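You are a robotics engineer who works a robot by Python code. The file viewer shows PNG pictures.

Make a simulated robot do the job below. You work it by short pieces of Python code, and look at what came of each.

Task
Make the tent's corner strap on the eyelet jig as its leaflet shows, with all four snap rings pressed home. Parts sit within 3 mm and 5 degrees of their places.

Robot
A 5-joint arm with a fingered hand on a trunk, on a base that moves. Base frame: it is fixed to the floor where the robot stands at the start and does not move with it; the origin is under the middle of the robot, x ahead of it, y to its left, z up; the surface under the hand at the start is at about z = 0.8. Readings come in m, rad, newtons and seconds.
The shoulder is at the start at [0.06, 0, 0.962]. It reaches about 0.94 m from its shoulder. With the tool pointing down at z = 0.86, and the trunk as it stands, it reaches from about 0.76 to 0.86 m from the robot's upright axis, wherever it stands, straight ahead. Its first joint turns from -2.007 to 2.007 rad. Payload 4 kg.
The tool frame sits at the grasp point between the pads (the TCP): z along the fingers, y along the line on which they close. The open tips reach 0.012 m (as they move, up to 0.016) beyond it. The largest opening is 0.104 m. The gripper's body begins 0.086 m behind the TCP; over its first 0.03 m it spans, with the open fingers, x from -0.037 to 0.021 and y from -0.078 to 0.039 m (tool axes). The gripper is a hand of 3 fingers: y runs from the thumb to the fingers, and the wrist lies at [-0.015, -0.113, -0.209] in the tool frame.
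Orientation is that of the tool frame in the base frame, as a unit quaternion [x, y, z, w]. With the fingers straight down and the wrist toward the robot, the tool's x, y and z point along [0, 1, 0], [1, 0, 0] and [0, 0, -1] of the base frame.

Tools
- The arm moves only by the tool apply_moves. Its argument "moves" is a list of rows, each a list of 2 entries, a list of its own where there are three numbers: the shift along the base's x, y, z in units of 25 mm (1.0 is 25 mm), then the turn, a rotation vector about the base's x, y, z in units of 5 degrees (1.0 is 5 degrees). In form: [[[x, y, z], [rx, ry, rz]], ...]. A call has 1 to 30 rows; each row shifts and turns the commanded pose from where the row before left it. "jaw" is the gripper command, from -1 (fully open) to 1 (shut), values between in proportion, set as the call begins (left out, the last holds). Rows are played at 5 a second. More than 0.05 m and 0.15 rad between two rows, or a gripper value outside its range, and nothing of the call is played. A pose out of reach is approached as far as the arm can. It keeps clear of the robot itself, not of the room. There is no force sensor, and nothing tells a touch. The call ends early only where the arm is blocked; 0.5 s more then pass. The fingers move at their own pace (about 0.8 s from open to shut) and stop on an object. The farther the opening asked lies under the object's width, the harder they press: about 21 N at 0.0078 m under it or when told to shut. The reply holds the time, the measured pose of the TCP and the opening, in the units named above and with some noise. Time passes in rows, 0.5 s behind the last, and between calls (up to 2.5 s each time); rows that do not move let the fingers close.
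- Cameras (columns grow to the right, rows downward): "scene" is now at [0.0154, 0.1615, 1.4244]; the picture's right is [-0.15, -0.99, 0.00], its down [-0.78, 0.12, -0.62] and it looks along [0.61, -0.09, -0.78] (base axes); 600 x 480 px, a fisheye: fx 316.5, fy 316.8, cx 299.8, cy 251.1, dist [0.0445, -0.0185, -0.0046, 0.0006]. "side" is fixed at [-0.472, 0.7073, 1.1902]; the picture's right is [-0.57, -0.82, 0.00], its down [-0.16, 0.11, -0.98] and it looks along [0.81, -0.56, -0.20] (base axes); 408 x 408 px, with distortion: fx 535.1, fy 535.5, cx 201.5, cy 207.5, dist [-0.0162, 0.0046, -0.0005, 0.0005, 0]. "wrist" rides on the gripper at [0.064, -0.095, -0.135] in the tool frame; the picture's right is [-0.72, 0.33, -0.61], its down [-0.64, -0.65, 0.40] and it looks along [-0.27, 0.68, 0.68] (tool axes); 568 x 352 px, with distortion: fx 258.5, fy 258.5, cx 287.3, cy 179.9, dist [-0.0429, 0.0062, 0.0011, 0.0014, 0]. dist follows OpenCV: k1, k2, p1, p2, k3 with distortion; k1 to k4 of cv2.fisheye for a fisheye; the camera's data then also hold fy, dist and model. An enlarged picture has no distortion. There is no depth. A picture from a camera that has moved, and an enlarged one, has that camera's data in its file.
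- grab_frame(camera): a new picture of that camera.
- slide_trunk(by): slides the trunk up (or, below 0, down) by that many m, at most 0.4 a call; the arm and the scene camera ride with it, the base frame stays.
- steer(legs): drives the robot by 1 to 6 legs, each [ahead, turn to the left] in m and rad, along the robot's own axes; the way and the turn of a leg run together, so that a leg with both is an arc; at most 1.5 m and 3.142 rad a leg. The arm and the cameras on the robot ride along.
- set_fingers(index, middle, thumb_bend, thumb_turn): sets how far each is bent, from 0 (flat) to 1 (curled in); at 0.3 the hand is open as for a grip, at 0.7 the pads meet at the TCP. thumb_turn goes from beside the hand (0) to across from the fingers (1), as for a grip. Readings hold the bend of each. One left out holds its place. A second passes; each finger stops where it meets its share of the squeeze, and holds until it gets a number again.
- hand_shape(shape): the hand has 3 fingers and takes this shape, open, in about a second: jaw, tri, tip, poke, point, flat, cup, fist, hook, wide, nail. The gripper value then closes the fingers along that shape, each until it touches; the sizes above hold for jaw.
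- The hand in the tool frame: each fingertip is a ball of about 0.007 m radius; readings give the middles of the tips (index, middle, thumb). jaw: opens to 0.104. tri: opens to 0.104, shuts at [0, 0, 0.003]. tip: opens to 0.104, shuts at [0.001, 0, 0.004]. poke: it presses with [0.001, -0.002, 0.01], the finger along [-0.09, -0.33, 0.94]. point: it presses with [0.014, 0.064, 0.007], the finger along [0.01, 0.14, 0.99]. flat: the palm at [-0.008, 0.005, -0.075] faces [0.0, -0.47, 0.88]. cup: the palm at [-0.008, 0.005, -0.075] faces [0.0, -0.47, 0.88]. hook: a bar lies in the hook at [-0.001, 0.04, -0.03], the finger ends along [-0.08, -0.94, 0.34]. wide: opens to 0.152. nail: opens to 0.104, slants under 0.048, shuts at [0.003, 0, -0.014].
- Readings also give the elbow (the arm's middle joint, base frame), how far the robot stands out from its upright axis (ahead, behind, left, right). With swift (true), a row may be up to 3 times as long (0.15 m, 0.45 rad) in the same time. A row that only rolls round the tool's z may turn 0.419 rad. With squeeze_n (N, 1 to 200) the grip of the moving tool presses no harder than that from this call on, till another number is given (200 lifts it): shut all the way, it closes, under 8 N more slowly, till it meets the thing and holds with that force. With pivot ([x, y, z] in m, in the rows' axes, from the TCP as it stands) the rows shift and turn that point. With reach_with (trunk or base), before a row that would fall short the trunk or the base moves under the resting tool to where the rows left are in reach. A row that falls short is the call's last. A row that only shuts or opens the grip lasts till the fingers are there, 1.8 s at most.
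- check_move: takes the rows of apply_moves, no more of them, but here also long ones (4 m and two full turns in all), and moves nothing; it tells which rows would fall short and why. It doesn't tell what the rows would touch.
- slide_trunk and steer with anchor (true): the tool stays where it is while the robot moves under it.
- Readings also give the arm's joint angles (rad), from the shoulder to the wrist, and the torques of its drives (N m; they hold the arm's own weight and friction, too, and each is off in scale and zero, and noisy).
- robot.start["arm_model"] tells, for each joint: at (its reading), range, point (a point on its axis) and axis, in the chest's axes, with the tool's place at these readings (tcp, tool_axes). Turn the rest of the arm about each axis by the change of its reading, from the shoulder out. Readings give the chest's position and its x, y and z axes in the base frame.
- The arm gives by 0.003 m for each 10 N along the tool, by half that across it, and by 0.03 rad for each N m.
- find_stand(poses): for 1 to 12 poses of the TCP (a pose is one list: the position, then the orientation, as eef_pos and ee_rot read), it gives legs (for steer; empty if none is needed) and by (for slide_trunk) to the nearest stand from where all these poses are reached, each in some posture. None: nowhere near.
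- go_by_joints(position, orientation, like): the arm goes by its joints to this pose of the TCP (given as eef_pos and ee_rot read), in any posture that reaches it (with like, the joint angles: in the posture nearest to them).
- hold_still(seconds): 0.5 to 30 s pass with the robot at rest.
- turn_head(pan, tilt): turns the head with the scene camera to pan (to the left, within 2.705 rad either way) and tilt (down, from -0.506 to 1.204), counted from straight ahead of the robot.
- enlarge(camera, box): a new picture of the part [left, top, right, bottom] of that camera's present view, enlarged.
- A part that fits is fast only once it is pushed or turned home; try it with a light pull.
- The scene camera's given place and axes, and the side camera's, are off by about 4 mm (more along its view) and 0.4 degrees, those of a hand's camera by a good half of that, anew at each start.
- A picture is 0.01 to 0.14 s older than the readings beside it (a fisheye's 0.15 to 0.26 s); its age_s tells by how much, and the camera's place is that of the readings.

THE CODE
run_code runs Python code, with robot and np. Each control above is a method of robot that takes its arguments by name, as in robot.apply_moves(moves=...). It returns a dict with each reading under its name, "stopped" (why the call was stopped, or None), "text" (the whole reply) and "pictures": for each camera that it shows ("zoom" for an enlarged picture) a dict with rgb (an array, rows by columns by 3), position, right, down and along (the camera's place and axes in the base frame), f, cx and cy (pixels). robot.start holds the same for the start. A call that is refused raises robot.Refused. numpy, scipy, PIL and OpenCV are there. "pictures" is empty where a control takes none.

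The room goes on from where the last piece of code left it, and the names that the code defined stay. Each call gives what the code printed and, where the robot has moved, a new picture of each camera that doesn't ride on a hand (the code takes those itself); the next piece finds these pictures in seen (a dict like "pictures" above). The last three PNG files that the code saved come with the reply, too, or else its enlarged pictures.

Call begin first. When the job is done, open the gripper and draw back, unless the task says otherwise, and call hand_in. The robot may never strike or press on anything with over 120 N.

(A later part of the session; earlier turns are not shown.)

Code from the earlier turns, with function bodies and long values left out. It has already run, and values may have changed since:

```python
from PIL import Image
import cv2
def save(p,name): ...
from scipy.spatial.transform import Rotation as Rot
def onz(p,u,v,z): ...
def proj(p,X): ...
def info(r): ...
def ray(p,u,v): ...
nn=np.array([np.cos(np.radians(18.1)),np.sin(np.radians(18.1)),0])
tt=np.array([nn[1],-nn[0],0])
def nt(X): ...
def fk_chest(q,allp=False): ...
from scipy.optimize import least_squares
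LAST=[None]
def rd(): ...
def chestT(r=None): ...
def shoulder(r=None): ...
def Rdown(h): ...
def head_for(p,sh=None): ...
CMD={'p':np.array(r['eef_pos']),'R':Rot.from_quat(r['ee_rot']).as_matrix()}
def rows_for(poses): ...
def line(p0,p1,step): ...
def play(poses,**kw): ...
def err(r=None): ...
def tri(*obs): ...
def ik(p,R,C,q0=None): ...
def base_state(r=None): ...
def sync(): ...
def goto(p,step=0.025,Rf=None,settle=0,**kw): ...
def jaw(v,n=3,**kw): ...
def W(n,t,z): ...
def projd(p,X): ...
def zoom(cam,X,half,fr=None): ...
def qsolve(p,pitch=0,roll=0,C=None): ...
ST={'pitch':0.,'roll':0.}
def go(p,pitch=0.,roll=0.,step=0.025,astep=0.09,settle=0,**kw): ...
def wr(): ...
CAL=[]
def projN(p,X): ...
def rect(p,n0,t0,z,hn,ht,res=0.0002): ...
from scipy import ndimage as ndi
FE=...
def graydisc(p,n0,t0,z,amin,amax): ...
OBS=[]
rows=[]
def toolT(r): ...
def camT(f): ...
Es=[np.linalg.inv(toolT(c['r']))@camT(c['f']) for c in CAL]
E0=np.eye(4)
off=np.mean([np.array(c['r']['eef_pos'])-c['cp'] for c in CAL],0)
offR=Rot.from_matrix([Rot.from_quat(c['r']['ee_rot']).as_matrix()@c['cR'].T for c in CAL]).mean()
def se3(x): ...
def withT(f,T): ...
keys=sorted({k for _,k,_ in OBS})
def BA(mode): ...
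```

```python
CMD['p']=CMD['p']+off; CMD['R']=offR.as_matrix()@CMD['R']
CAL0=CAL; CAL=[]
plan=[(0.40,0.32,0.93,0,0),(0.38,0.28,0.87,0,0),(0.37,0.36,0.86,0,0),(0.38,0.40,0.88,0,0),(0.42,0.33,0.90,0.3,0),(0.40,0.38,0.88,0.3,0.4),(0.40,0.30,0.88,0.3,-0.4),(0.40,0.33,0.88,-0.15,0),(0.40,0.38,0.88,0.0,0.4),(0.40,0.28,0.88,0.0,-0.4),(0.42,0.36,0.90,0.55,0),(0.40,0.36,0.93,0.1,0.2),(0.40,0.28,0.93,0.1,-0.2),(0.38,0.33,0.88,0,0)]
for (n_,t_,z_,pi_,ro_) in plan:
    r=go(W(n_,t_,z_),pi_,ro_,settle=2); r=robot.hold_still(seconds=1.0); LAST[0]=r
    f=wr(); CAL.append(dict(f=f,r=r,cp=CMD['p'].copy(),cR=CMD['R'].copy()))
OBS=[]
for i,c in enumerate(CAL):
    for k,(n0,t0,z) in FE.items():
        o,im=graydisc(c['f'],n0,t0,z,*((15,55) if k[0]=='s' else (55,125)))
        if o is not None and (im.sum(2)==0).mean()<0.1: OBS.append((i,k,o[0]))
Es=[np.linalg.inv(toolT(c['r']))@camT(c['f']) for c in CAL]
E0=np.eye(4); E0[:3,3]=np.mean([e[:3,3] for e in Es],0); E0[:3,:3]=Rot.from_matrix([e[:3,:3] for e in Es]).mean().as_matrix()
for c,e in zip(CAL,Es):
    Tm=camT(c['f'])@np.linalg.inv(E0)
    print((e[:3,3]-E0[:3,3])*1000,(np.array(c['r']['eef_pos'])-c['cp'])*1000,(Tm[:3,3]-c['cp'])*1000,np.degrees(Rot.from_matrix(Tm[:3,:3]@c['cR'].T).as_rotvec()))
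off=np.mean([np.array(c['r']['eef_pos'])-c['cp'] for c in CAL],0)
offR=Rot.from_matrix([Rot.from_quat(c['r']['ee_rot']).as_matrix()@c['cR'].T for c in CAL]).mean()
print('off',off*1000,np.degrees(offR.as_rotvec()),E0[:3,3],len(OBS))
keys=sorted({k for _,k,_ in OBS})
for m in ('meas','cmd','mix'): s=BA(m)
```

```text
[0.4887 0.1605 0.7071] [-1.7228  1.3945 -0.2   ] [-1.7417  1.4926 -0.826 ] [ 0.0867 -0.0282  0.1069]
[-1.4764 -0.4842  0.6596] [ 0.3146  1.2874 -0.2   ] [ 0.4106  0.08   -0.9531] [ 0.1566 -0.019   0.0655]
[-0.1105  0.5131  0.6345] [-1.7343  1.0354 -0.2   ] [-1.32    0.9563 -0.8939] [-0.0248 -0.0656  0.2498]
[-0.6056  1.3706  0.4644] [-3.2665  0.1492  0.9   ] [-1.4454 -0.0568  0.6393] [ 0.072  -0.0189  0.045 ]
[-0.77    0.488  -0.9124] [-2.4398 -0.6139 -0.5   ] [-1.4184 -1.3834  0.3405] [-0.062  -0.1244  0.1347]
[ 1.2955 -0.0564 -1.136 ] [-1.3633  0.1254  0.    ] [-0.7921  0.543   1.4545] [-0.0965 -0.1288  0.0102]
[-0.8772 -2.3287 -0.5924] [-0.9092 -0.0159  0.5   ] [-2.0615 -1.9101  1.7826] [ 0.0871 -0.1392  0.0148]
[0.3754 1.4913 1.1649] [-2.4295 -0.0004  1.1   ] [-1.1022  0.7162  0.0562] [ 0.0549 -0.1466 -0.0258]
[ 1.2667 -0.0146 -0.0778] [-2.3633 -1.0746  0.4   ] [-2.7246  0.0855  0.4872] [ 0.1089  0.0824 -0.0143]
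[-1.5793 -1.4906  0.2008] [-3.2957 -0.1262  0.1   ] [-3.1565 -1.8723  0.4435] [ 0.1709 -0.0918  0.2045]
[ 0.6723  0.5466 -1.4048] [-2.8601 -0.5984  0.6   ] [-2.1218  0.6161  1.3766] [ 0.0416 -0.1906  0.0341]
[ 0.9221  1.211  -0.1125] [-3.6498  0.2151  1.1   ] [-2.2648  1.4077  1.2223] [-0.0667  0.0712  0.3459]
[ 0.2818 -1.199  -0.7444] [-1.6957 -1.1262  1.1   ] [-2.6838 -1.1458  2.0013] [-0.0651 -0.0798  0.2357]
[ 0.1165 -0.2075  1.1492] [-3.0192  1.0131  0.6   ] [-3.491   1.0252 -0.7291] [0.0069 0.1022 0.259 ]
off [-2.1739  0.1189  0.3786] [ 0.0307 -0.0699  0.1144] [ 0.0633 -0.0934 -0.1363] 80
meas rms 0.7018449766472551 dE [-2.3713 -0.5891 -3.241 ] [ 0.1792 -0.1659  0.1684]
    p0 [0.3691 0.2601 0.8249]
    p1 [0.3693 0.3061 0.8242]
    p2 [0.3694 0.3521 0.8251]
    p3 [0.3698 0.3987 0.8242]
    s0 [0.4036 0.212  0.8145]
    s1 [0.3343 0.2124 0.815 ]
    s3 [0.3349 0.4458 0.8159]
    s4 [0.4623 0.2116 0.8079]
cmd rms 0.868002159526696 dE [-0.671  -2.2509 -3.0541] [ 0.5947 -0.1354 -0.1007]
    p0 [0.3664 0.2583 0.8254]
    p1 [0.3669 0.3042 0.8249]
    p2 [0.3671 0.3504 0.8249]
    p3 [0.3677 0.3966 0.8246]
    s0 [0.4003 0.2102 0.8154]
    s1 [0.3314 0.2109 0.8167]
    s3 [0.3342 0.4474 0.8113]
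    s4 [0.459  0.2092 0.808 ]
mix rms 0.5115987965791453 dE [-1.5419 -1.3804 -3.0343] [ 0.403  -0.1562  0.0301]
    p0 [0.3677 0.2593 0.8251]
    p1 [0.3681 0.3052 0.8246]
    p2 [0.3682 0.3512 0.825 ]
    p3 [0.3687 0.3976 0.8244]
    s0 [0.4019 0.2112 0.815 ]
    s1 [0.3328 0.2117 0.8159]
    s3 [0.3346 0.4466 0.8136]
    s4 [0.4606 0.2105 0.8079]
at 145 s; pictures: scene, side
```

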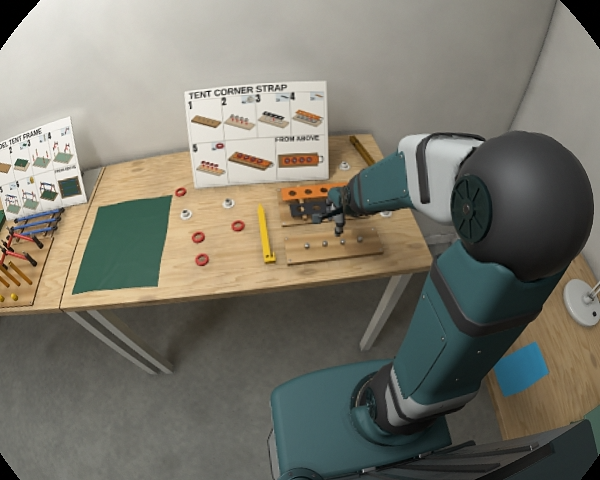

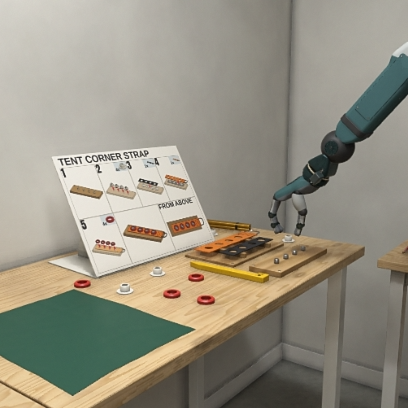

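```python
dE=se3(np.r_[np.array([-1.7,-1.3,-3.1])/1000,np.radians([0.3,-0.1,0.05])])
E1=dE@E0
CMD['p']=CMD['p']+off; CMD['R']=offR.as_matrix()@CMD['R']
def toolest(f,r):
    Tm=camT(f)@np.linalg.inv(E0); Tr=toolT(r); T=np.eye(4)
    T[:3,3]=0.5*Tm[:3,3]+0.5*Tr[:3,3]; T[:3,:3]=Rot.from_matrix([Tm[:3,:3],Tr[:3,:3]]).mean().as_matrix(); return T
def look(X=None,half=None,wait=0.8):
    r=robot.hold_still(seconds=wait); LAST[0]=r
    f=wr(); T=toolest(f,r); g=withT(f,T@E1); g['tool']=T; g['raw']=f; g['r']=r
    if X is None: return g
    return g,zoomw(g,X,half)
def zoomw(g,X,half):
    z=zoom('wrist',X,half,fr=g); 
    D=np.linalg.inv(camT(g['raw']))@camT(z)
    zz=withT(z,camT(g)@D); zz['tool']=g['tool']; return zz
def show(p,n0,t0,z,hn,ht,res=0.0001,circles=(),grid=0.005):
    im,ns,ts=rect(p,n0,t0,z,hn,ht,res); im=im.copy()
    for (cn,ct,cr) in circles:
        for a in np.arange(0,2*np.pi,0.12):
            cv2.circle(im,(int(round((ct+cr*np.cos(a)-ts[0])/res)),int(round((ns[0]-cn-cr*np.sin(a))/res))),1,(0,255,0),-1)
        cv2.drawMarker(im,(int(round((ct-ts[0])/res)),int(round((ns[0]-cn)/res))),(0,255,0),cv2.MARKER_CROSS,8,1)
    return im
r=go(W(0.42,0.42,0.88)); r=go(W(0.458,0.502,0.862))
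g,z=look(W(0.462,0.502,0.806),70); print(err()); save(g,'a.png'); save(z,'b.png')
Image.fromarray(np.hstack([show(z,0.462,0.502,0.804,0.03,0.03),show(z,0.462,0.502,0.8165,0.03,0.03)])).save('c.png')
```

```text
(array([-1.0958,  0.8691, -1.8   ]), array([ 0.0021,  0.0105, -0.0106]))
at 148 s; pictures: scene, side, a.png, b.png, c.png
```

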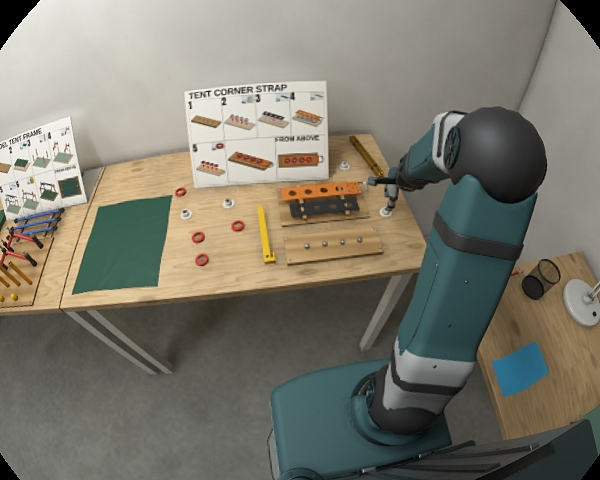

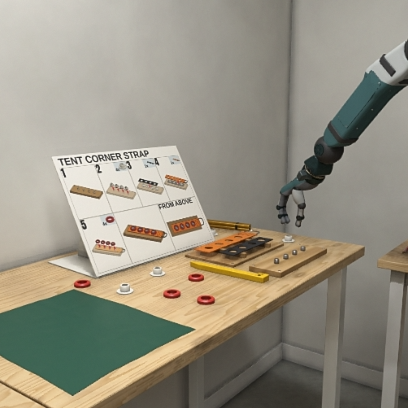

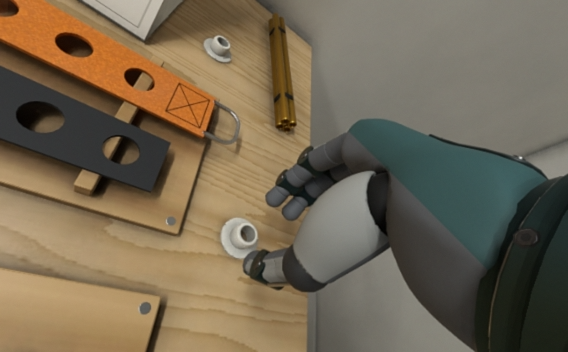

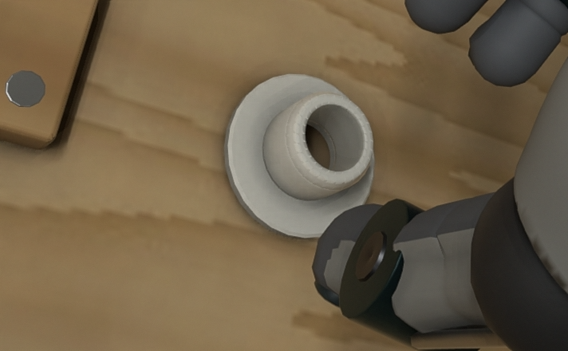

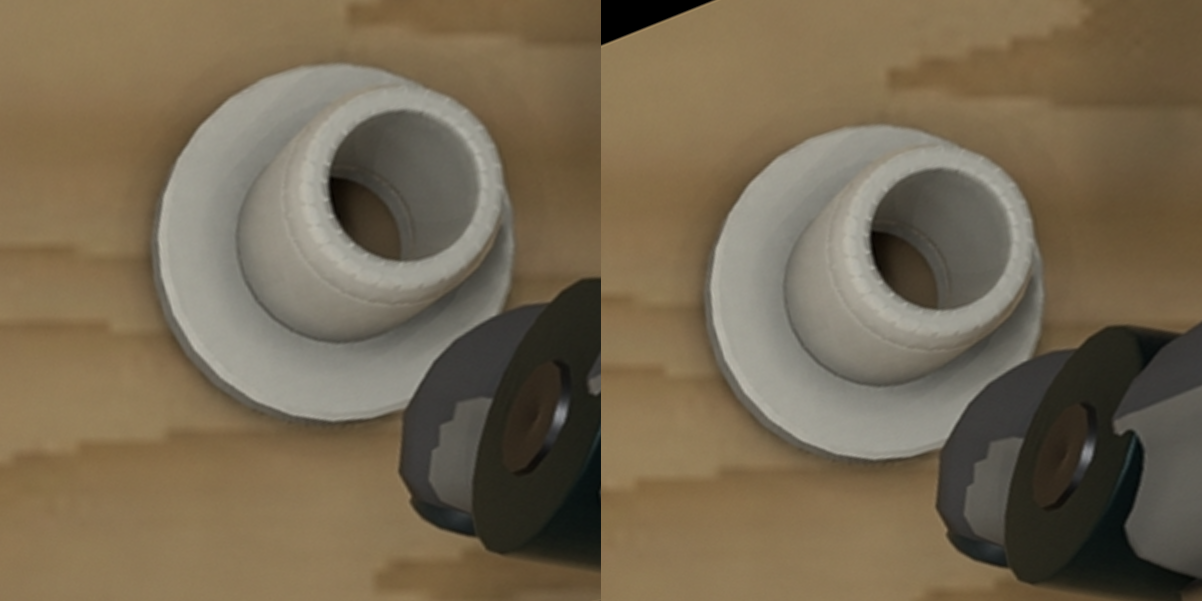

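```python
def fitcircle(p,n0,t0,z,r0,pol,search=0.002,chan='lum',angs=None,free_r=True,iters=3,thr=0.0):
    # pol=+1: value rises going outward
    img=np.ascontiguousarray(p['rgb']).astype(np.float32)
    if chan=='lum': val=img.mean(2)
    elif chan=='sat': val=(img[...,0]-img[...,2])/(img[...,0]+10)*200
    elif chan=='red': val=(img[...,0]-img[...,1])/(img[...,0]+10)*200
    val=cv2.GaussianBlur(val,(0,0),0.8)
    angs=np.radians(np.arange(0,360,4)) if angs is None else np.radians(angs)
    x=np.array([n0,t0,r0])
    for it in range(iters):
        s=search if it<1 else max(search/2**it,0.0007)
        rs=np.arange(-s,s+1e-9,0.00005)+x[2]
        Nn=x[0]+np.sin(angs)[:,None]*rs; Tt=x[1]+np.cos(angs)[:,None]*rs
        X=Nn[...,None]*nn+Tt[...,None]*tt+np.array([0,0,z])
        uv=projN(p,X).reshape(*Nn.shape,2).astype(np.float32)
        pr=cv2.remap(val,uv[...,0],uv[...,1],cv2.INTER_LINEAR,borderMode=cv2.BORDER_REPLICATE)
        gr=pol*ndi.gaussian_filter1d(pr,3,axis=1,order=1,mode='nearest')
        k=gr.argmax(1); st=gr.max(1); ok=(k>1)&(k<len(rs)-2)&(st>max(thr,0.25*np.percentile(st,75)))
        pn=Nn[np.arange(len(angs)),k][ok]; pt=Tt[np.arange(len(angs)),k][ok]
        if free_r: 
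            s_=least_squares(lambda y:(np.hypot(pn-y[0],pt-y[1])-y[2])*1000,x,loss='cauchy',f_scale=0.15,x_scale=0.001); x=s_.x
        else:
            s_=least_squares(lambda y:(np.hypot(pn-y[0],pt-y[1])-r0)*1000,x[:2],loss='cauchy',f_scale=0.15,x_scale=0.001); x=np.r_[s_.x,r0]
    return x,int((np.abs(s_.fun)<0.25).sum())
b,k=fitcircle(z,0.468,0.506,0.8168,0.007,+1); print(b,k)
fl,k=fitcircle(z,0.468,0.506,0.804,0.018,+1,chan='sat'); print(fl,k)
E4=(b[:2]+fl[:2])/2
jaw(-0.05)
go(W(E4[0],E4[1],0.83)); go(W(E4[0],E4[1],0.819),step=0.005)
for zz in np.arange(0.818,0.8095,-0.001):
    r=go(W(E4[0],E4[1],zz),settle=1); print(round(zz,4),nt(np.array(r['eef_pos'])),r['joint torques'],r['bend'],np.array(r['fingertips'])[:,2])
    if r['joint torques'][1]>-5: break
```

```text
[0.468  0.5057 0.0071] 90
[0.4675 0.5053 0.0182] 62
0.818 [0.4668 0.5037 0.8174] [-0.33, -12.86, -0.09, -6.97, -0.04, -0.59, 0.01] [0.49, 0.49, 0.49, 1.0] [0.0042 0.0048 0.0029]
0.817 [0.4667 0.5056 0.8174] [-0.24, -13.25, -0.18, -6.92, -0.04, -0.55, -0.02] [0.49, 0.49, 0.49, 1.0] [0.0042 0.0048 0.0029]
0.816 [0.4667 0.5039 0.8153] [0.16, -13.19, -0.15, -6.65, -0.08, -0.54, 0.0] [0.49, 0.49, 0.49, 1.0] [0.0042 0.0048 0.0029]
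0.815 [0.467  0.5044 0.8146] [-0.42, -12.86, 0.03, -6.83, -0.04, -0.6, 0.04] [0.49, 0.49, 0.49, 1.0] [0.0042 0.0048 0.0029]
0.814 [0.4666 0.504  0.8137] [-0.31, -12.9, 0.19, -6.71, -0.05, -0.63, 0.01] [0.49, 0.49, 0.49, 1.0] [0.0042 0.0048 0.0029]
0.813 [0.4678 0.5042 0.8131] [-0.11, -12.78, -0.1, -6.87, -0.04, -0.58, 0.01] [0.49, 0.49, 0.49, 1.0] [0.0042 0.0048 0.0029]
0.812 [0.4684 0.5046 0.8124] [0.05, -13.29, -0.24, -6.04, -0.08, -0.5, -0.05] [0.49, 0.49, 0.49, 1.0] [0.0042 0.0048 0.0029]
0.811 [0.4682 0.5049 0.8115] [0.21, -11.9, 0.01, -5.3, -0.03, -0.14, -0.04] [0.49, 0.49, 0.49, 1.0] [0.0042 0.0045 0.0029]
0.81 [0.4668 0.5043 0.8115] [0.61, -10.83, 0.06, -5.27, -0.01, 0.0, -0.09] [0.49, 0.49, 0.49, 1.0] [0.0042 0.0045 0.0029]
at 156 s; pictures: scene, side
```

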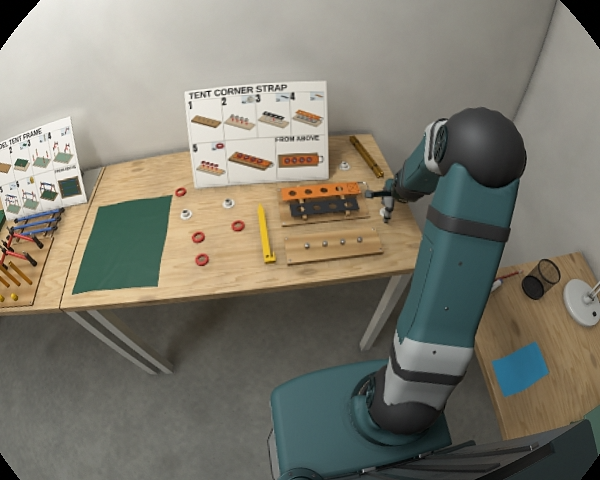

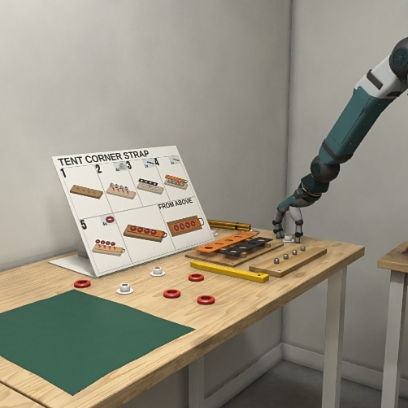

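```python
r=go(W(E4[0],E4[1],0.8152),settle=1)
r=jaw(0.35,n=3)
g,z=look(W(E4[0],E4[1],0.81),60); save(z,'a.png'); print(g['r']['fingertips'],nt(g['tool'][:3,3]))
r=jaw(1.0,n=1,squeeze_n=8); r=jaw(1.0,n=3); print(r['opening'],r['fingertips'],r['joint torques'])
g,z=look(W(E4[0],E4[1],0.81),60); save(z,'b.png'); print(g['r']['fingertips'],nt(g['tool'][:3,3]))
b,k=fitcircle(z,E4[0],E4[1],0.8168,0.007,+1); print(b,k)
fl,k=fitcircle(z,E4[0],E4[1],0.804,0.018,+1,chan='sat'); print(fl,k)
save(zoom('side',W(E4[0],E4[1],0.82),34),'c.png')
```

```text
[[0.0093, 0.0232, 0.0041], [-0.0085, 0.0236, 0.0037], [-0.0004, -0.0249, 0.0024]] [0.4677 0.5055 0.8152]
0.0134 [[0.0089, 0.014, 0.0037], [-0.0089, 0.0145, 0.0026], [0.001, -0.014, 0.0019]] [-0.29, -13.1, 0.11, -6.35, -0.04, -0.38, -0.04]
[[0.0089, 0.014, 0.0037], [-0.0079, 0.0136, 0.004], [0.001, -0.014, 0.0019]] [0.4677 0.5054 0.8154]
[0.47   0.5072 0.0071] 69
[0.468  0.5078 0.0195] 32
at 162 s; pictures: scene, side, a.png, b.png, c.png
```

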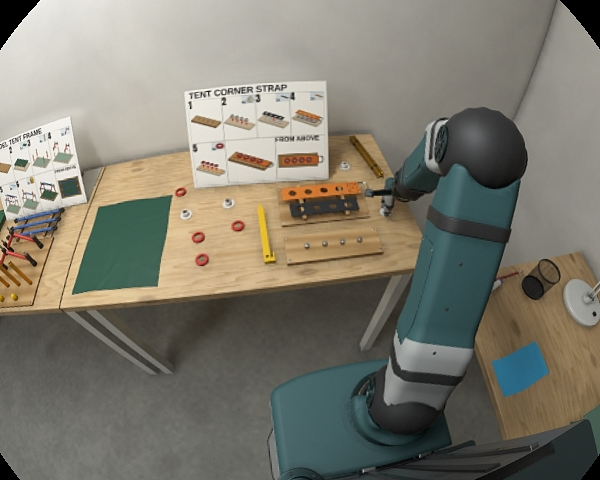

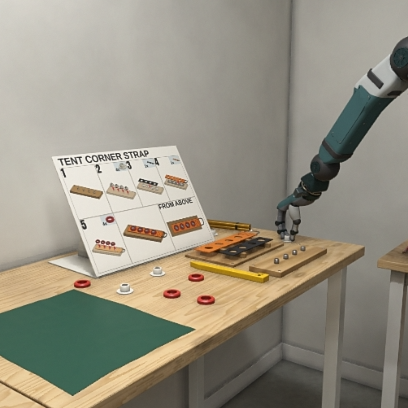

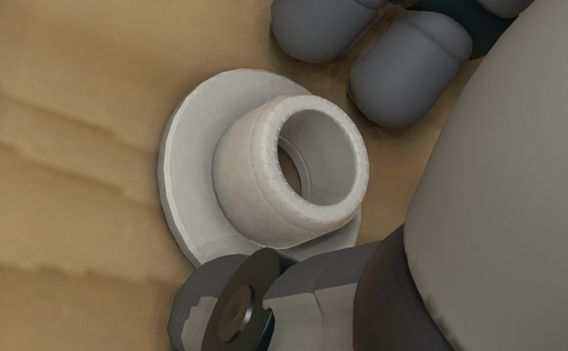

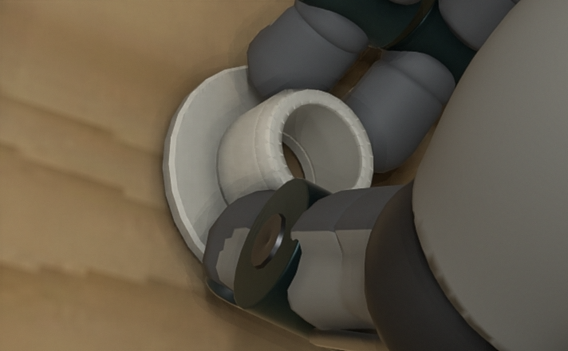

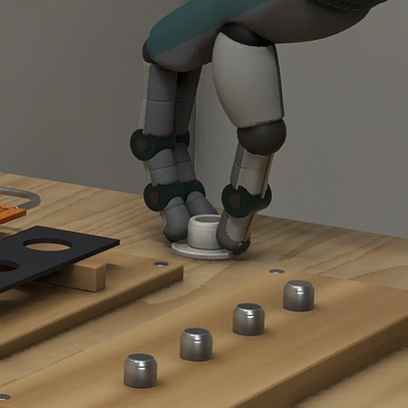

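```python
PEG=np.array([[0.3678,0.2594],[0.3681,0.3054],[0.3684,0.3514],[0.3687,0.3974]]); ZPEG=0.8245
r=go(W(E4[0],E4[1],0.83),step=0.006); r=go(W(E4[0],E4[1],0.87),step=0.015)
r=go(W(PEG[3,0]-0.002,PEG[3,1],0.87),step=0.015); r=go(W(PEG[3,0]-0.002,PEG[3,1],0.855),step=0.01)
g,z=look(W(PEG[3,0],PEG[3,1],0.84),70); save(z,'b.png'); save(g,'a.png'); T=g['tool']; print(g['r']['opening'],g['r']['fingertips'],nt(T[:3,3]),err())
save(zoom('side',W(PEG[3,0],PEG[3,1],0.84),34),'c.png')
c=nt(T[:3,3]); dz=c[2]-0.8153
b,k=fitcircle(z,c[0]+0.002,c[1]+0.001,0.8168+dz,0.007,+1); print(b,k,b[:2]-c[:2])
for i in range(4):
    o,_=graydisc(g,*PEG[i],ZPEG,55,125); print(i,o[2] if o else None)
o,_=graydisc(z,*PEG[3],ZPEG,55,125); print(o)
```

```text
0.0132 [[0.0089, 0.014, 0.0037], [-0.0095, 0.014, 0.0036], [0.001, -0.014, 0.0019]] [0.3656 0.3962 0.8541] (array([-1.6169,  1.0099, -1.8   ]), array([ 0.2266,  0.2689, -0.1035]))
[0.3681 0.3976 0.0071] 69 [0.0025 0.0014]
0 [0.3681 0.2592 0.8245]
1 [0.3681 0.3053 0.8245]
2 [0.3682 0.3514 0.8245]
3 None
None
at 168 s; pictures: scene, side, b.png, a.png, c.png
```

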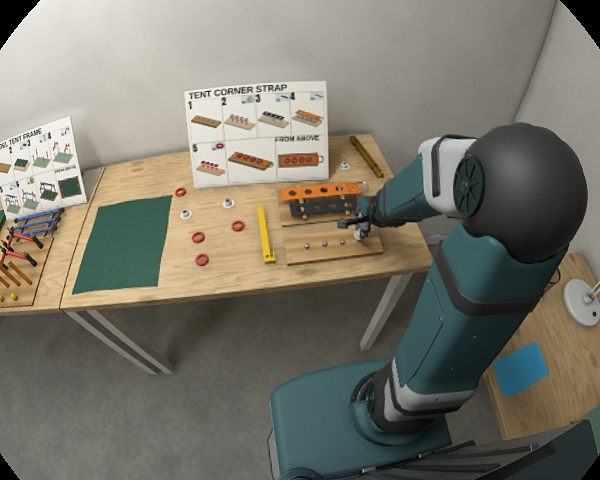

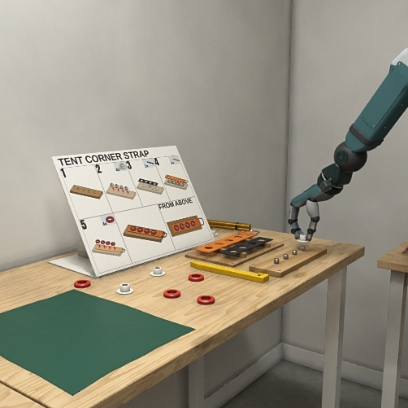

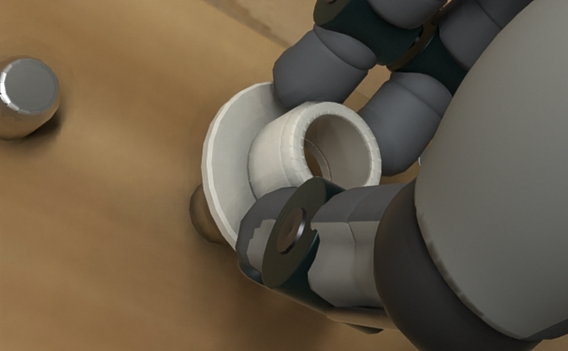

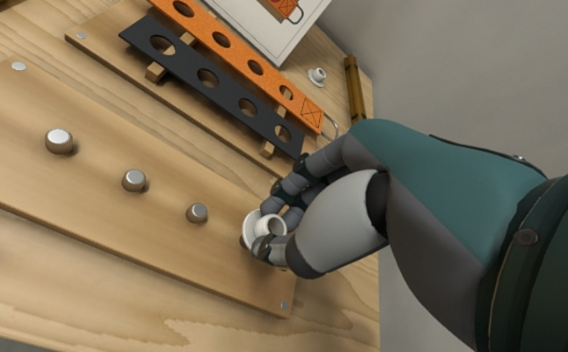

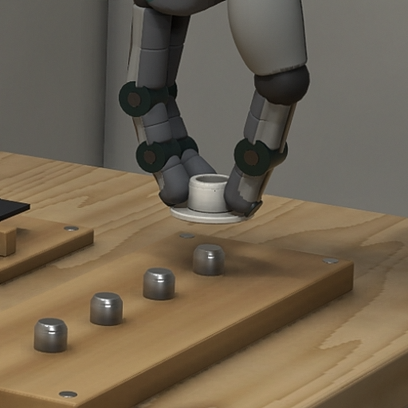

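```python
def shift(dn=0,dt=0,dz=0,**kw):
    return go(CMD['p']+W(dn,dt,dz),ST['pitch'],ST['roll'],**kw)
def descend(zto,step=0.001,lim=0.35,verbose=True):
    base=None; log=[]
    while CMD['p'][2]>zto+1e-6:
        r=shift(dz=-min(step,CMD['p'][2]-zto)); tq=np.array(r['joint torques'])
        if base is None: base=tq
        d=tq-base
        if verbose: print('  z %.4f'%CMD['p'][2],nt(np.array(r['eef_pos'])),d[[0,1,3,5,6]].round(2),r['opening'])
        if d[5]>lim: return True
    return False
shift(dn=0.0004); shift(dz=0.843-CMD['p'][2],step=0.005)
hit=descend(0.8265,step=0.0015)
g,z=look(W(PEG[3,0],PEG[3,1],0.825),70); save(z,'b.png'); print(hit,nt(g['tool'][:3,3]))
save(zoom('side',W(PEG[3,0],PEG[3,1],0.83),34),'c.png')
```

```text
z 0.8415 [0.3666 0.3974 0.8413] [0. 0. 0. 0. 0.] 0.0139
  z 0.8400 [0.3667 0.3971 0.8393] [ 0.31 -0.26  0.21  0.02  0.05] 0.0139
  z 0.8385 [0.3652 0.3977 0.84  ] [ 0.52  0.21  0.15  0.06 -0.02] 0.0139
  z 0.8370 [0.3662 0.3969 0.8375] [ 0.49 -0.14  0.23  0.11 -0.01] 0.0139
  z 0.8355 [0.3666 0.3968 0.836 ] [ 0.22  0.04  0.93  0.24 -0.01] 0.0139
  z 0.8340 [0.366 0.397 0.835] [ 1.34  0.1   1.65  0.45 -0.08] 0.0131
True [0.3658 0.398  0.8352]
at 173 s; pictures: scene, side, b.png, c.png
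```

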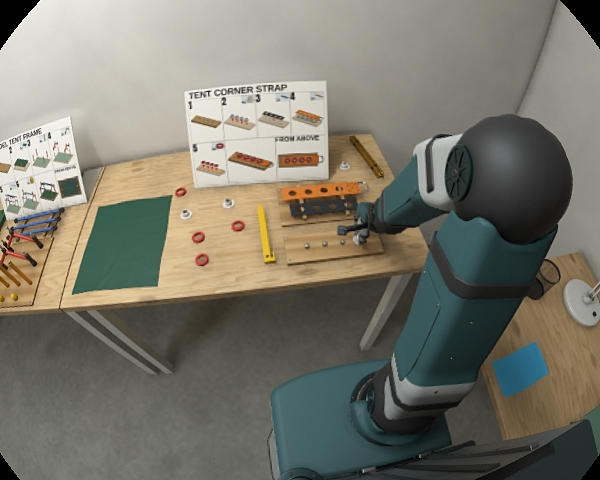

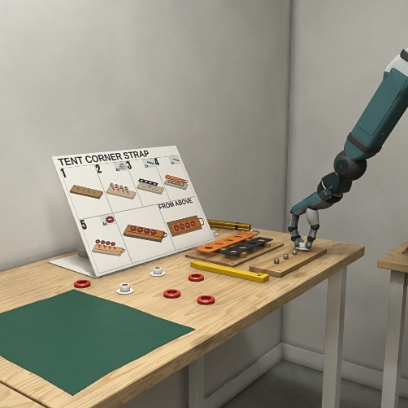

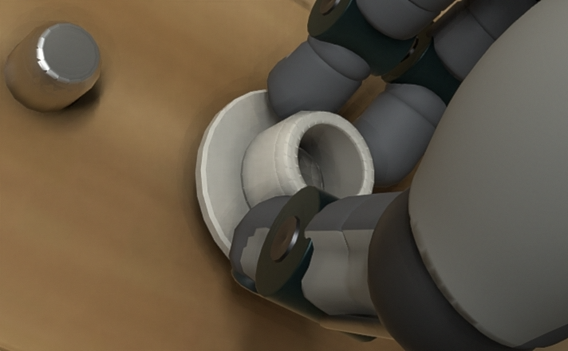

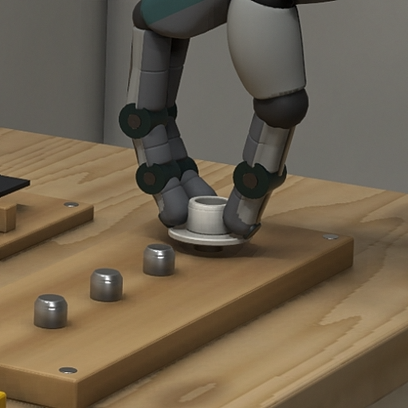

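```python
c=nt(g['tool'][:3,3]); dz=c[2]-0.8153
b,k=fitcircle(z,c[0]+0.002,c[1]+0.001,0.8168+dz,0.007,+1); print(b,k,b[:2]-c[:2])
for i in range(3):
    o,_=graydisc(g,*PEG[i],ZPEG,55,125); print(i,o[2] if o else None)
print(g['r']['joint torques'])
r=shift(dn=0.0002,dt=-0.0007); print(r['joint torques'],nt(np.array(r['eef_pos'])))
r=shift(dt=-0.0005); print(r['joint torques'],nt(np.array(r['eef_pos'])))
hit=descend(0.8265,step=0.001,lim=0.5)
g,z=look(W(PEG[3,0],PEG[3,1],0.825),70); save(z,'b.png'); print(hit,nt(g['tool'][:3,3]),g['r']['joint torques'])
save(zoom('side',W(PEG[3,0],PEG[3,1],0.83),34),'c.png')
```

```text
[0.3683 0.399  0.007 ] 69 [0.0025 0.001 ]
0 [0.369  0.2595 0.8245]
1 [0.3692 0.3061 0.8245]
2 [0.3693 0.3525 0.8245]
[0.28, -8.06, -0.03, -4.9, 0.0, -0.1, -0.1]
[0.22, -8.01, 0.33, -5.59, -0.08, -0.35, -0.03] [0.3662 0.3967 0.8349]
[-0.12, -8.43, 0.0, -5.73, -0.09, -0.42, -0.03] [0.3675 0.396  0.8334]
  z 0.8330 [0.3677 0.3969 0.8331] [0. 0. 0. 0. 0.] 0.0134
  z 0.8320 [0.3669 0.3959 0.832 ] [ 0.2  -0.61  0.08  0.13 -0.03] 0.0135
  z 0.8310 [0.3667 0.3954 0.8315] [ 0.14 -0.44 -0.87 -0.24  0.02] 0.0135
  z 0.8300 [0.3672 0.3965 0.8295] [-0.02 -0.67 -1.03 -0.33 -0.04] 0.0135
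  z 0.8290 [0.3672 0.3961 0.8291] [ 0.04  0.11  0.24  0.12 -0.04] 0.0135
  z 0.8280 [0.3674 0.3961 0.8288] [-0.26  0.23  0.13  0.08  0.01] 0.0135
  z 0.8270 [0.3683 0.3957 0.8277] [-0.58  0.54  1.03  0.28  0.  ] 0.0136
  z 0.8265 [0.3682 0.3957 0.8277] [-0.64  1.07  1.06  0.34 -0.07] 0.0137
False [0.3678 0.3956 0.8286] [-0.87, -6.55, 0.02, -3.83, -0.07, 0.16, -0.07]
at 179 s; pictures: scene, side, b.png, c.png
```

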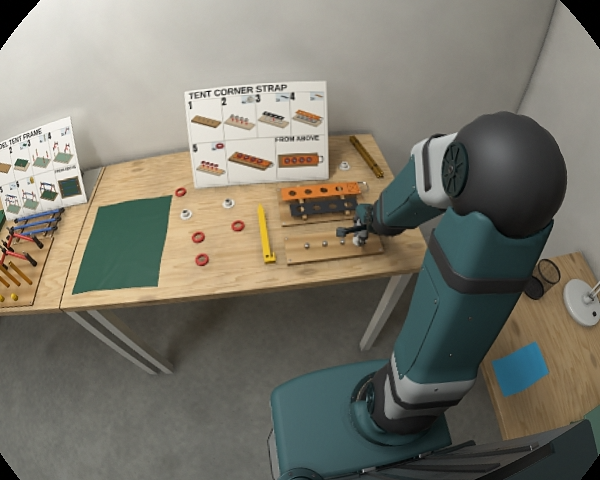

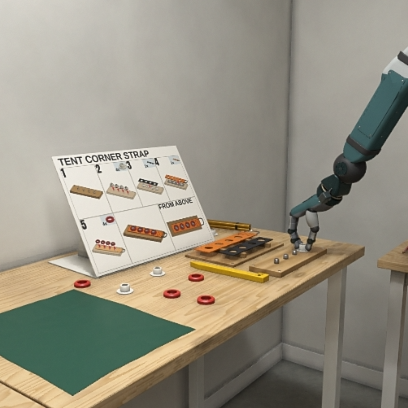

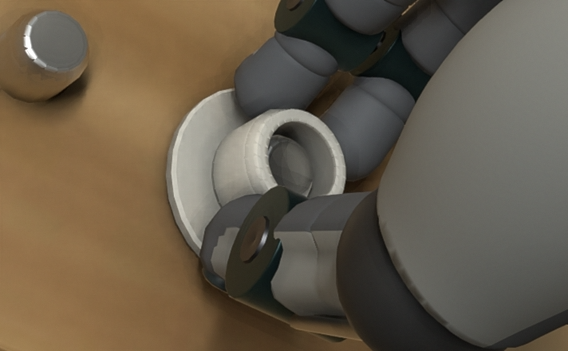

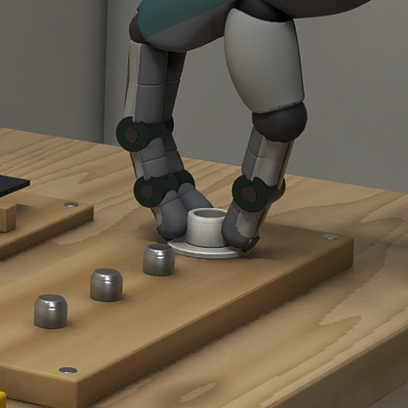

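```python
shift(dz=0.0018); r=jaw(0.35,n=4); print(r['opening'])
shift(dz=0.02,step=0.007); shift(dz=0.02)
g,z=look(W(PEG[3,0],PEG[3,1],0.82),70); save(z,'b.png')
b,k=fitcircle(z,*PEG[3],0.8168+0.0123,0.007,+1); print(b,k)
fl,k=fitcircle(z,*PEG[3],0.804+0.0123,0.018,+1,chan='sat'); print(fl,k)
for i in range(3):
    o,_=graydisc(g,*PEG[i],ZPEG,55,125); print(i,o[2] if o else None)
save(zoom('side',W(PEG[3,0],PEG[3,1],0.83),34),'c.png')
# next eyelet, beside the leaflet
r=go(W(0.50,0.43,0.89)); r=go(W(0.62,0.44,0.88))
g=look(); save(g,'a.png')
```

```text
0.0342
[0.3694 0.398  0.0072] 89
[0.3688 0.3977 0.0184] 62
0 [0.3677 0.2587 0.8245]
1 [0.3679 0.3049 0.8245]
2 [0.368  0.351  0.8245]
at 187 s; pictures: scene, side, b.png, c.png, a.png
```

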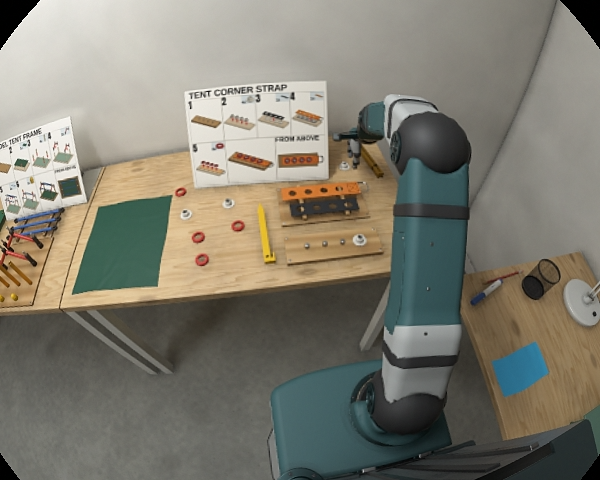

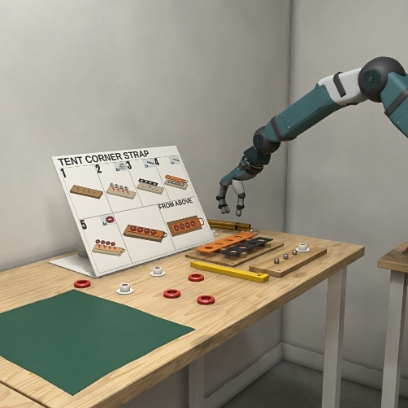

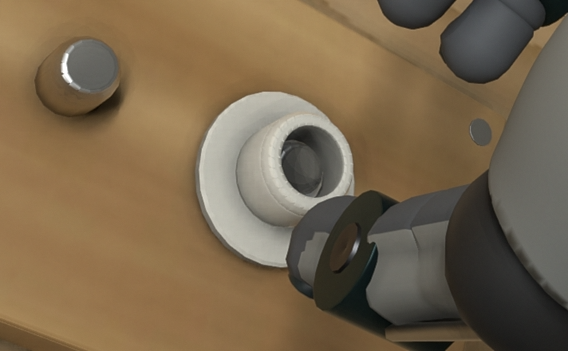

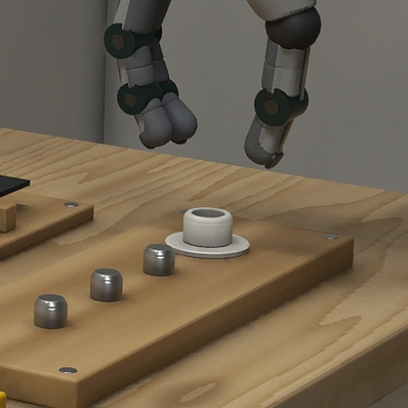

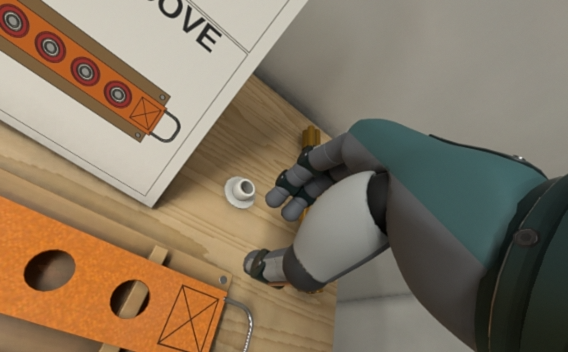

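```python
def rough_eyelet(g,n0,t0,h=0.035):
    im,ns,ts=rect(g,n0,t0,0.806,h,h,0.0004)
    f=im.astype(float)+1; sat=(f[...,0]-f[...,2])/f[...,0]
    m=(sat<0.2)&(f.mean(2)>120); m=ndi.binary_opening(ndi.binary_fill_holes(ndi.binary_closing(m,iterations=2)),iterations=10)
    lab,k=ndi.label(m); best=None
    for j in range(1,k+1):
        ys,xs=np.nonzero(lab==j); a=len(xs)*0.16
        if 600<a<1600: best=np.array([ns[0]-ys.mean()*0.0004,ts[0]+xs.mean()*0.0004])
    return best
def locate_eyelet(n0,t0):
    g,z=look(W(n0,t0,0.808),70)
    fl,k1=fitcircle(z,n0,t0,0.804,0.018,+1,chan='sat',search=0.005,iters=4)
    b,k2=fitcircle(z,fl[0],fl[1],0.8168,0.007,+1)
    print('flange',fl,k1,'bore',b,k2)
    return b[:2],k2,z
e=rough_eyelet(g,0.675,0.43); print(e)
r=go(W(e[0]-0.005,e[1],0.862))
e,k,z=locate_eyelet(*e); save(z,'a.png')
def pick_eyelet(e):
    jaw(0.3,n=2)
    p=W(e[0],e[1],0); h=head_for(p); p=p-0.002*np.array([np.cos(h),np.sin(h),0])
    go(p+[0,0,0.835]); go(p+[0,0,0.820],step=0.005)
    g,z=look(W(e[0],e[1],0.81),60); c=nt(g['tool'][:3,3])
    b,k=fitcircle(z,e[0],e[1],0.8168,0.007,+1); print('bore',b,k,'tool',c,err())
    d=(b[:2]-c[:2])-0.002*nt(np.array([np.cos(h),np.sin(h),0]))[:2] if k>50 else np.zeros(2)
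    print('corr',d)
    if np.linalg.norm(d)>0.004: raise RuntimeError('far')
    shift(d[0],d[1],0.8150-CMD['p'][2],step=0.003)
    r=jaw(1.0,n=1,squeeze_n=8); r=jaw(1.0,n=3); print(r['opening'],r['fingertips'],r['joint torques'])
    g,z=look(W(e[0],e[1],0.81),60); c=nt(g['tool'][:3,3])
    b,k=fitcircle(z,b[0],b[1],0.8168,0.007,+1); print('held',b,k,'tool',c)
    HOLD['z0']=c[2]; HOLD['loc']=np.linalg.inv(g['tool'])@np.r_[W(b[0],b[1],0.8168),1]; print(HOLD)
    return z
HOLD={}
assert k>60
z=pick_eyelet(e); save(z,'b.png')
```

```text
[0.6818 0.4317]
flange [0.6832 0.4324 0.0181] 59 bore [0.6838 0.4328 0.0071] 90
bore [0.6846 0.4332 0.0071] 90 tool [0.6805 0.4313 0.8192] (array([-1.799,  1.241, -0.9  ]), array([ 0.1752, -0.1384, -0.0871]))
corr [0.0021 0.0015]
0.0185 [[0.0094, 0.0147, 0.0041], [-0.0088, 0.0174, 0.0038], [0.0003, -0.0174, 0.0031]] [-0.04, -18.76, -0.04, -8.07, -0.05, -0.42, 0.0]
held [0.6853 0.4343 0.0071] 32 tool [0.6816 0.4335 0.8139]
{'z0': np.float64(0.8138879930083094), 'loc': array([-0.0003,  0.0038, -0.0029,  1.    ])}
at 196 s; pictures: scene, side, a.png, b.png
```

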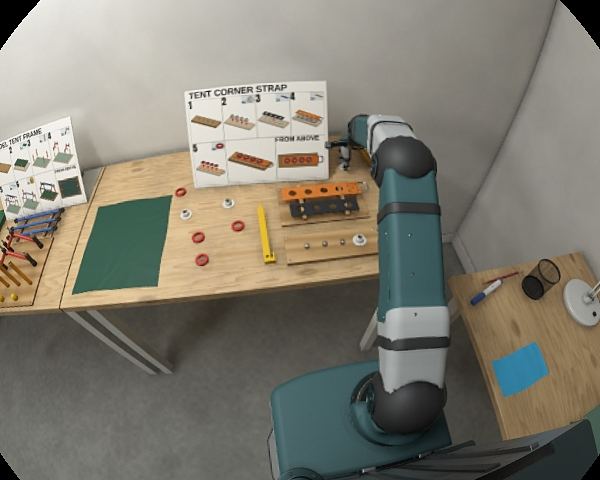

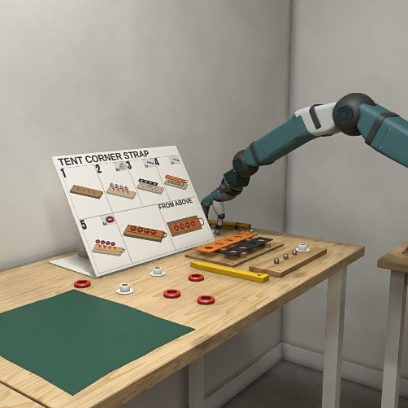

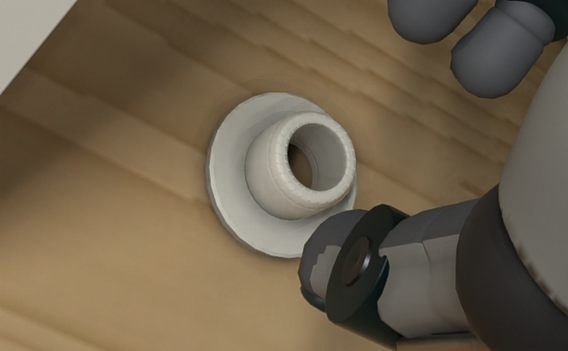

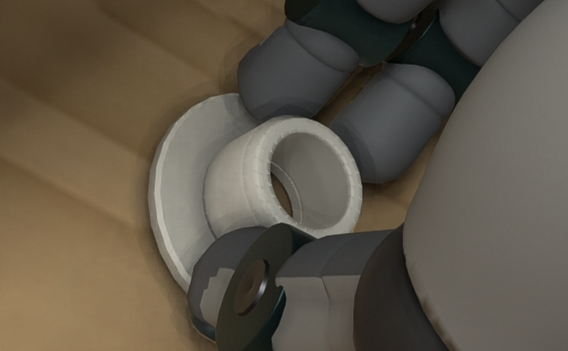

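```python
def measure_held(e):
    g,z=look(W(e[0],e[1],0.81),60); c=nt(g['tool'][:3,3]); r=g['r']; print(r['opening'],r['fingertips'],r['joint torques'])
    b,k=fitcircle(z,e[0],e[1],0.8168,0.007,+1,search=0.003); print('held',b,k,'tool',c)
    HOLD['z0']=c[2]; HOLD['loc']=np.linalg.inv(g['tool'])@np.r_[W(b[0],b[1],0.8168),1]; print(HOLD)
    return z
z=measure_held([0.685,0.434]); save(z,'a.png')
```

```text
0.0186 [[0.0094, 0.0147, 0.0041], [-0.0088, 0.0174, 0.0038], [0.0003, -0.0174, 0.0031]] [-0.37, -18.78, 0.12, -8.16, -0.05, -0.44, 0.0]
held [0.6812 0.4334 0.0071] 88 tool [0.6816 0.4335 0.8139]
{'z0': np.float64(0.8138879930083094), 'loc': array([ 0.    , -0.0005, -0.0029,  1.    ])}
at 196 s; pictures: scene, side, a.png
```

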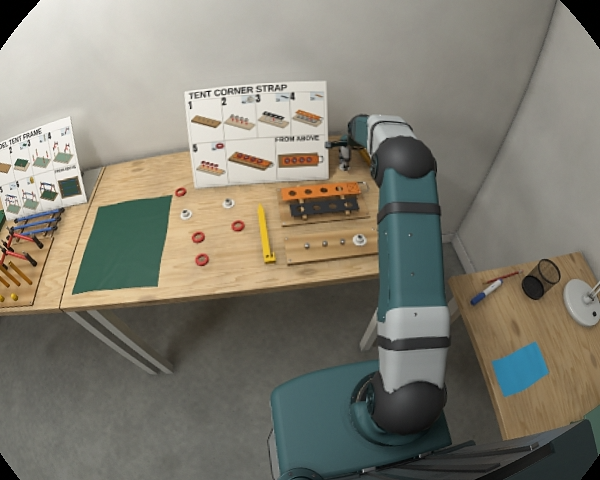

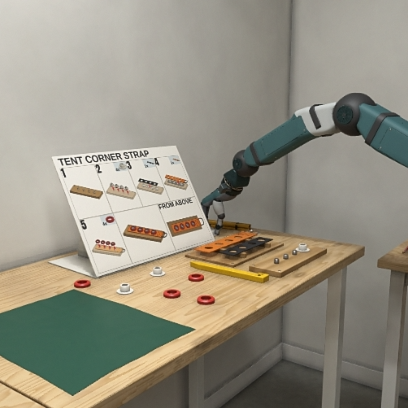

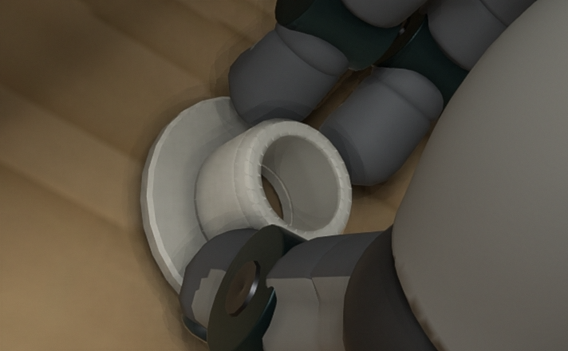

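```python
jaw(0.35,n=3); shift(dz=0.0013)
r=jaw(1.0,n=1,squeeze_n=8); r=jaw(1.0,n=3); print(r['opening'],r['fingertips'])
z=measure_held([0.683,0.434]); save(z,'a.png')
```

```text
0.0135 [[0.0097, 0.0112, 0.0043], [-0.0091, 0.0113, 0.0037], [-0.0004, -0.0166, 0.0032]]
0.0138 [[0.0097, 0.0112, 0.0043], [-0.0091, 0.0113, 0.0037], [-0.0004, -0.0166, 0.0032]] [-0.16, -19.03, -0.27, -8.19, -0.02, -0.52, -0.03]
held [0.6821 0.4336 0.0071] 74 tool [0.6822 0.4333 0.8154]
{'z0': np.float64(0.8154132667834173), 'loc': array([-0.0003,  0.    , -0.0014,  1.    ])}
at 201 s; pictures: scene, side, a.png
```

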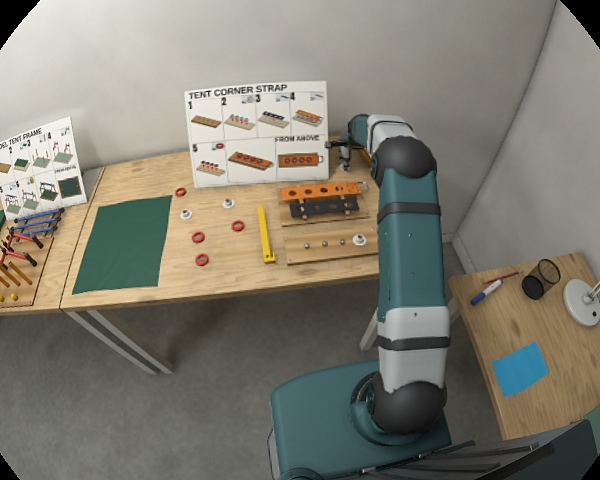

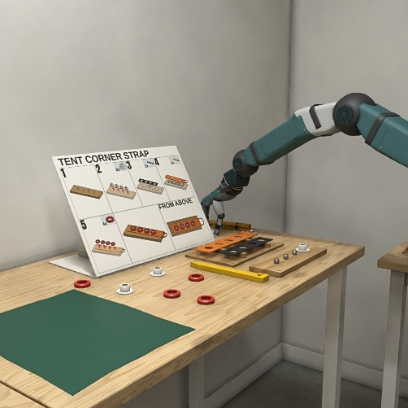

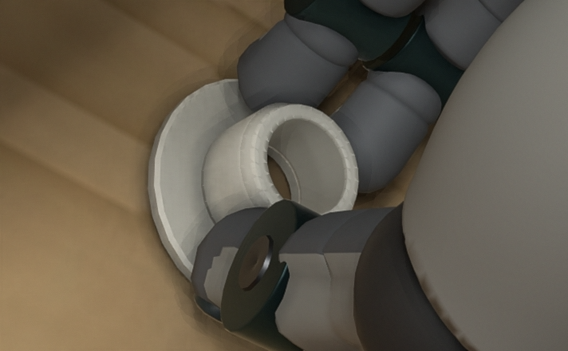

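```python
JF={'s0':(0.4019,0.2112,0.815),'s1':(0.3328,0.2117,0.815),'s3':(0.3346,0.4460,0.815)}
def jig_offset(g,free):
    ds=[]
    for i in free:
        o,im=graydisc(g,*PEG[i],ZPEG,55,125)
        if o and (im.sum(2)==0).mean()<0.1: ds.append(o[2][:2]-PEG[i]); print('   peg',i,ds[-1]*1000)
    for k,v in JF.items():
        o,im=graydisc(g,*v,18,55)
        if o and (im.sum(2)==0).mean()<0.1 and abs(v[1]-nt(g['tool'][:3,3])[1])<0.13: ds.append(o[2][:2]-np.array(v[:2])); print('   ',k,ds[-1]*1000)
    return np.mean(ds,0) if ds else np.zeros(2)
def align_eyelet(i,free,bias=(0.0007,0.0002)):
    for it in range(3):
        g,z=look(W(*PEG[i],0.84),70); T=g['tool']; pb=nt((T@HOLD['loc'])[:3])
        b,k=fitcircle(z,pb[0],pb[1],pb[2],0.007,+1,search=0.003)
        d=PEG[i]+jig_offset(g,free)+np.array(bias)-b[:2]
        print('pred',pb,'bore',b,k,'d',d*1000,'open',g['r']['opening'])
        if k<45: raise RuntimeError('no bore')
        if np.abs(d).max()<0.0005: break
        shift(d[0],d[1])
    return z
shift(dz=0.015,step=0.006); shift(dz=0.04)
go(W(0.55,0.42,0.875)); go(W(*PEG[2],0.875)); go(W(*PEG[2],0.846),step=0.01)
z=align_eyelet(2,[0,1]); save(z,'a.png'); save(zoom('side',W(*PEG[2],0.83),34),'b.png')
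```

```text
peg 0 [0.9825 0.1325]
   peg 1 [0.834  0.4352]
    s3 [0.4253 0.9035]
pred [0.369  0.3512 0.8477] bore [0.3694 0.3515 0.007 ] 71 d [0.4156 0.6021] open 0.0127
   peg 0 [0.9834 0.1182]
   peg 1 [0.834  0.4236]
    s3 [0.4244 0.8911]
pred [0.369  0.3512 0.8477] bore [0.3693 0.3514 0.007 ] 71 d [0.5063 0.6551] open 0.0123
   peg 0 [ 1.7477 -0.301 ]
   peg 1 [1.5537 0.0668]
    s3 [0.9881 0.5281]
pred [0.3704 0.3519 0.8479] bore [0.3707 0.3521 0.007 ] 72 d [-0.2185 -0.414 ] open 0.0123
at 211 s; pictures: scene, side, a.png, b.png
```

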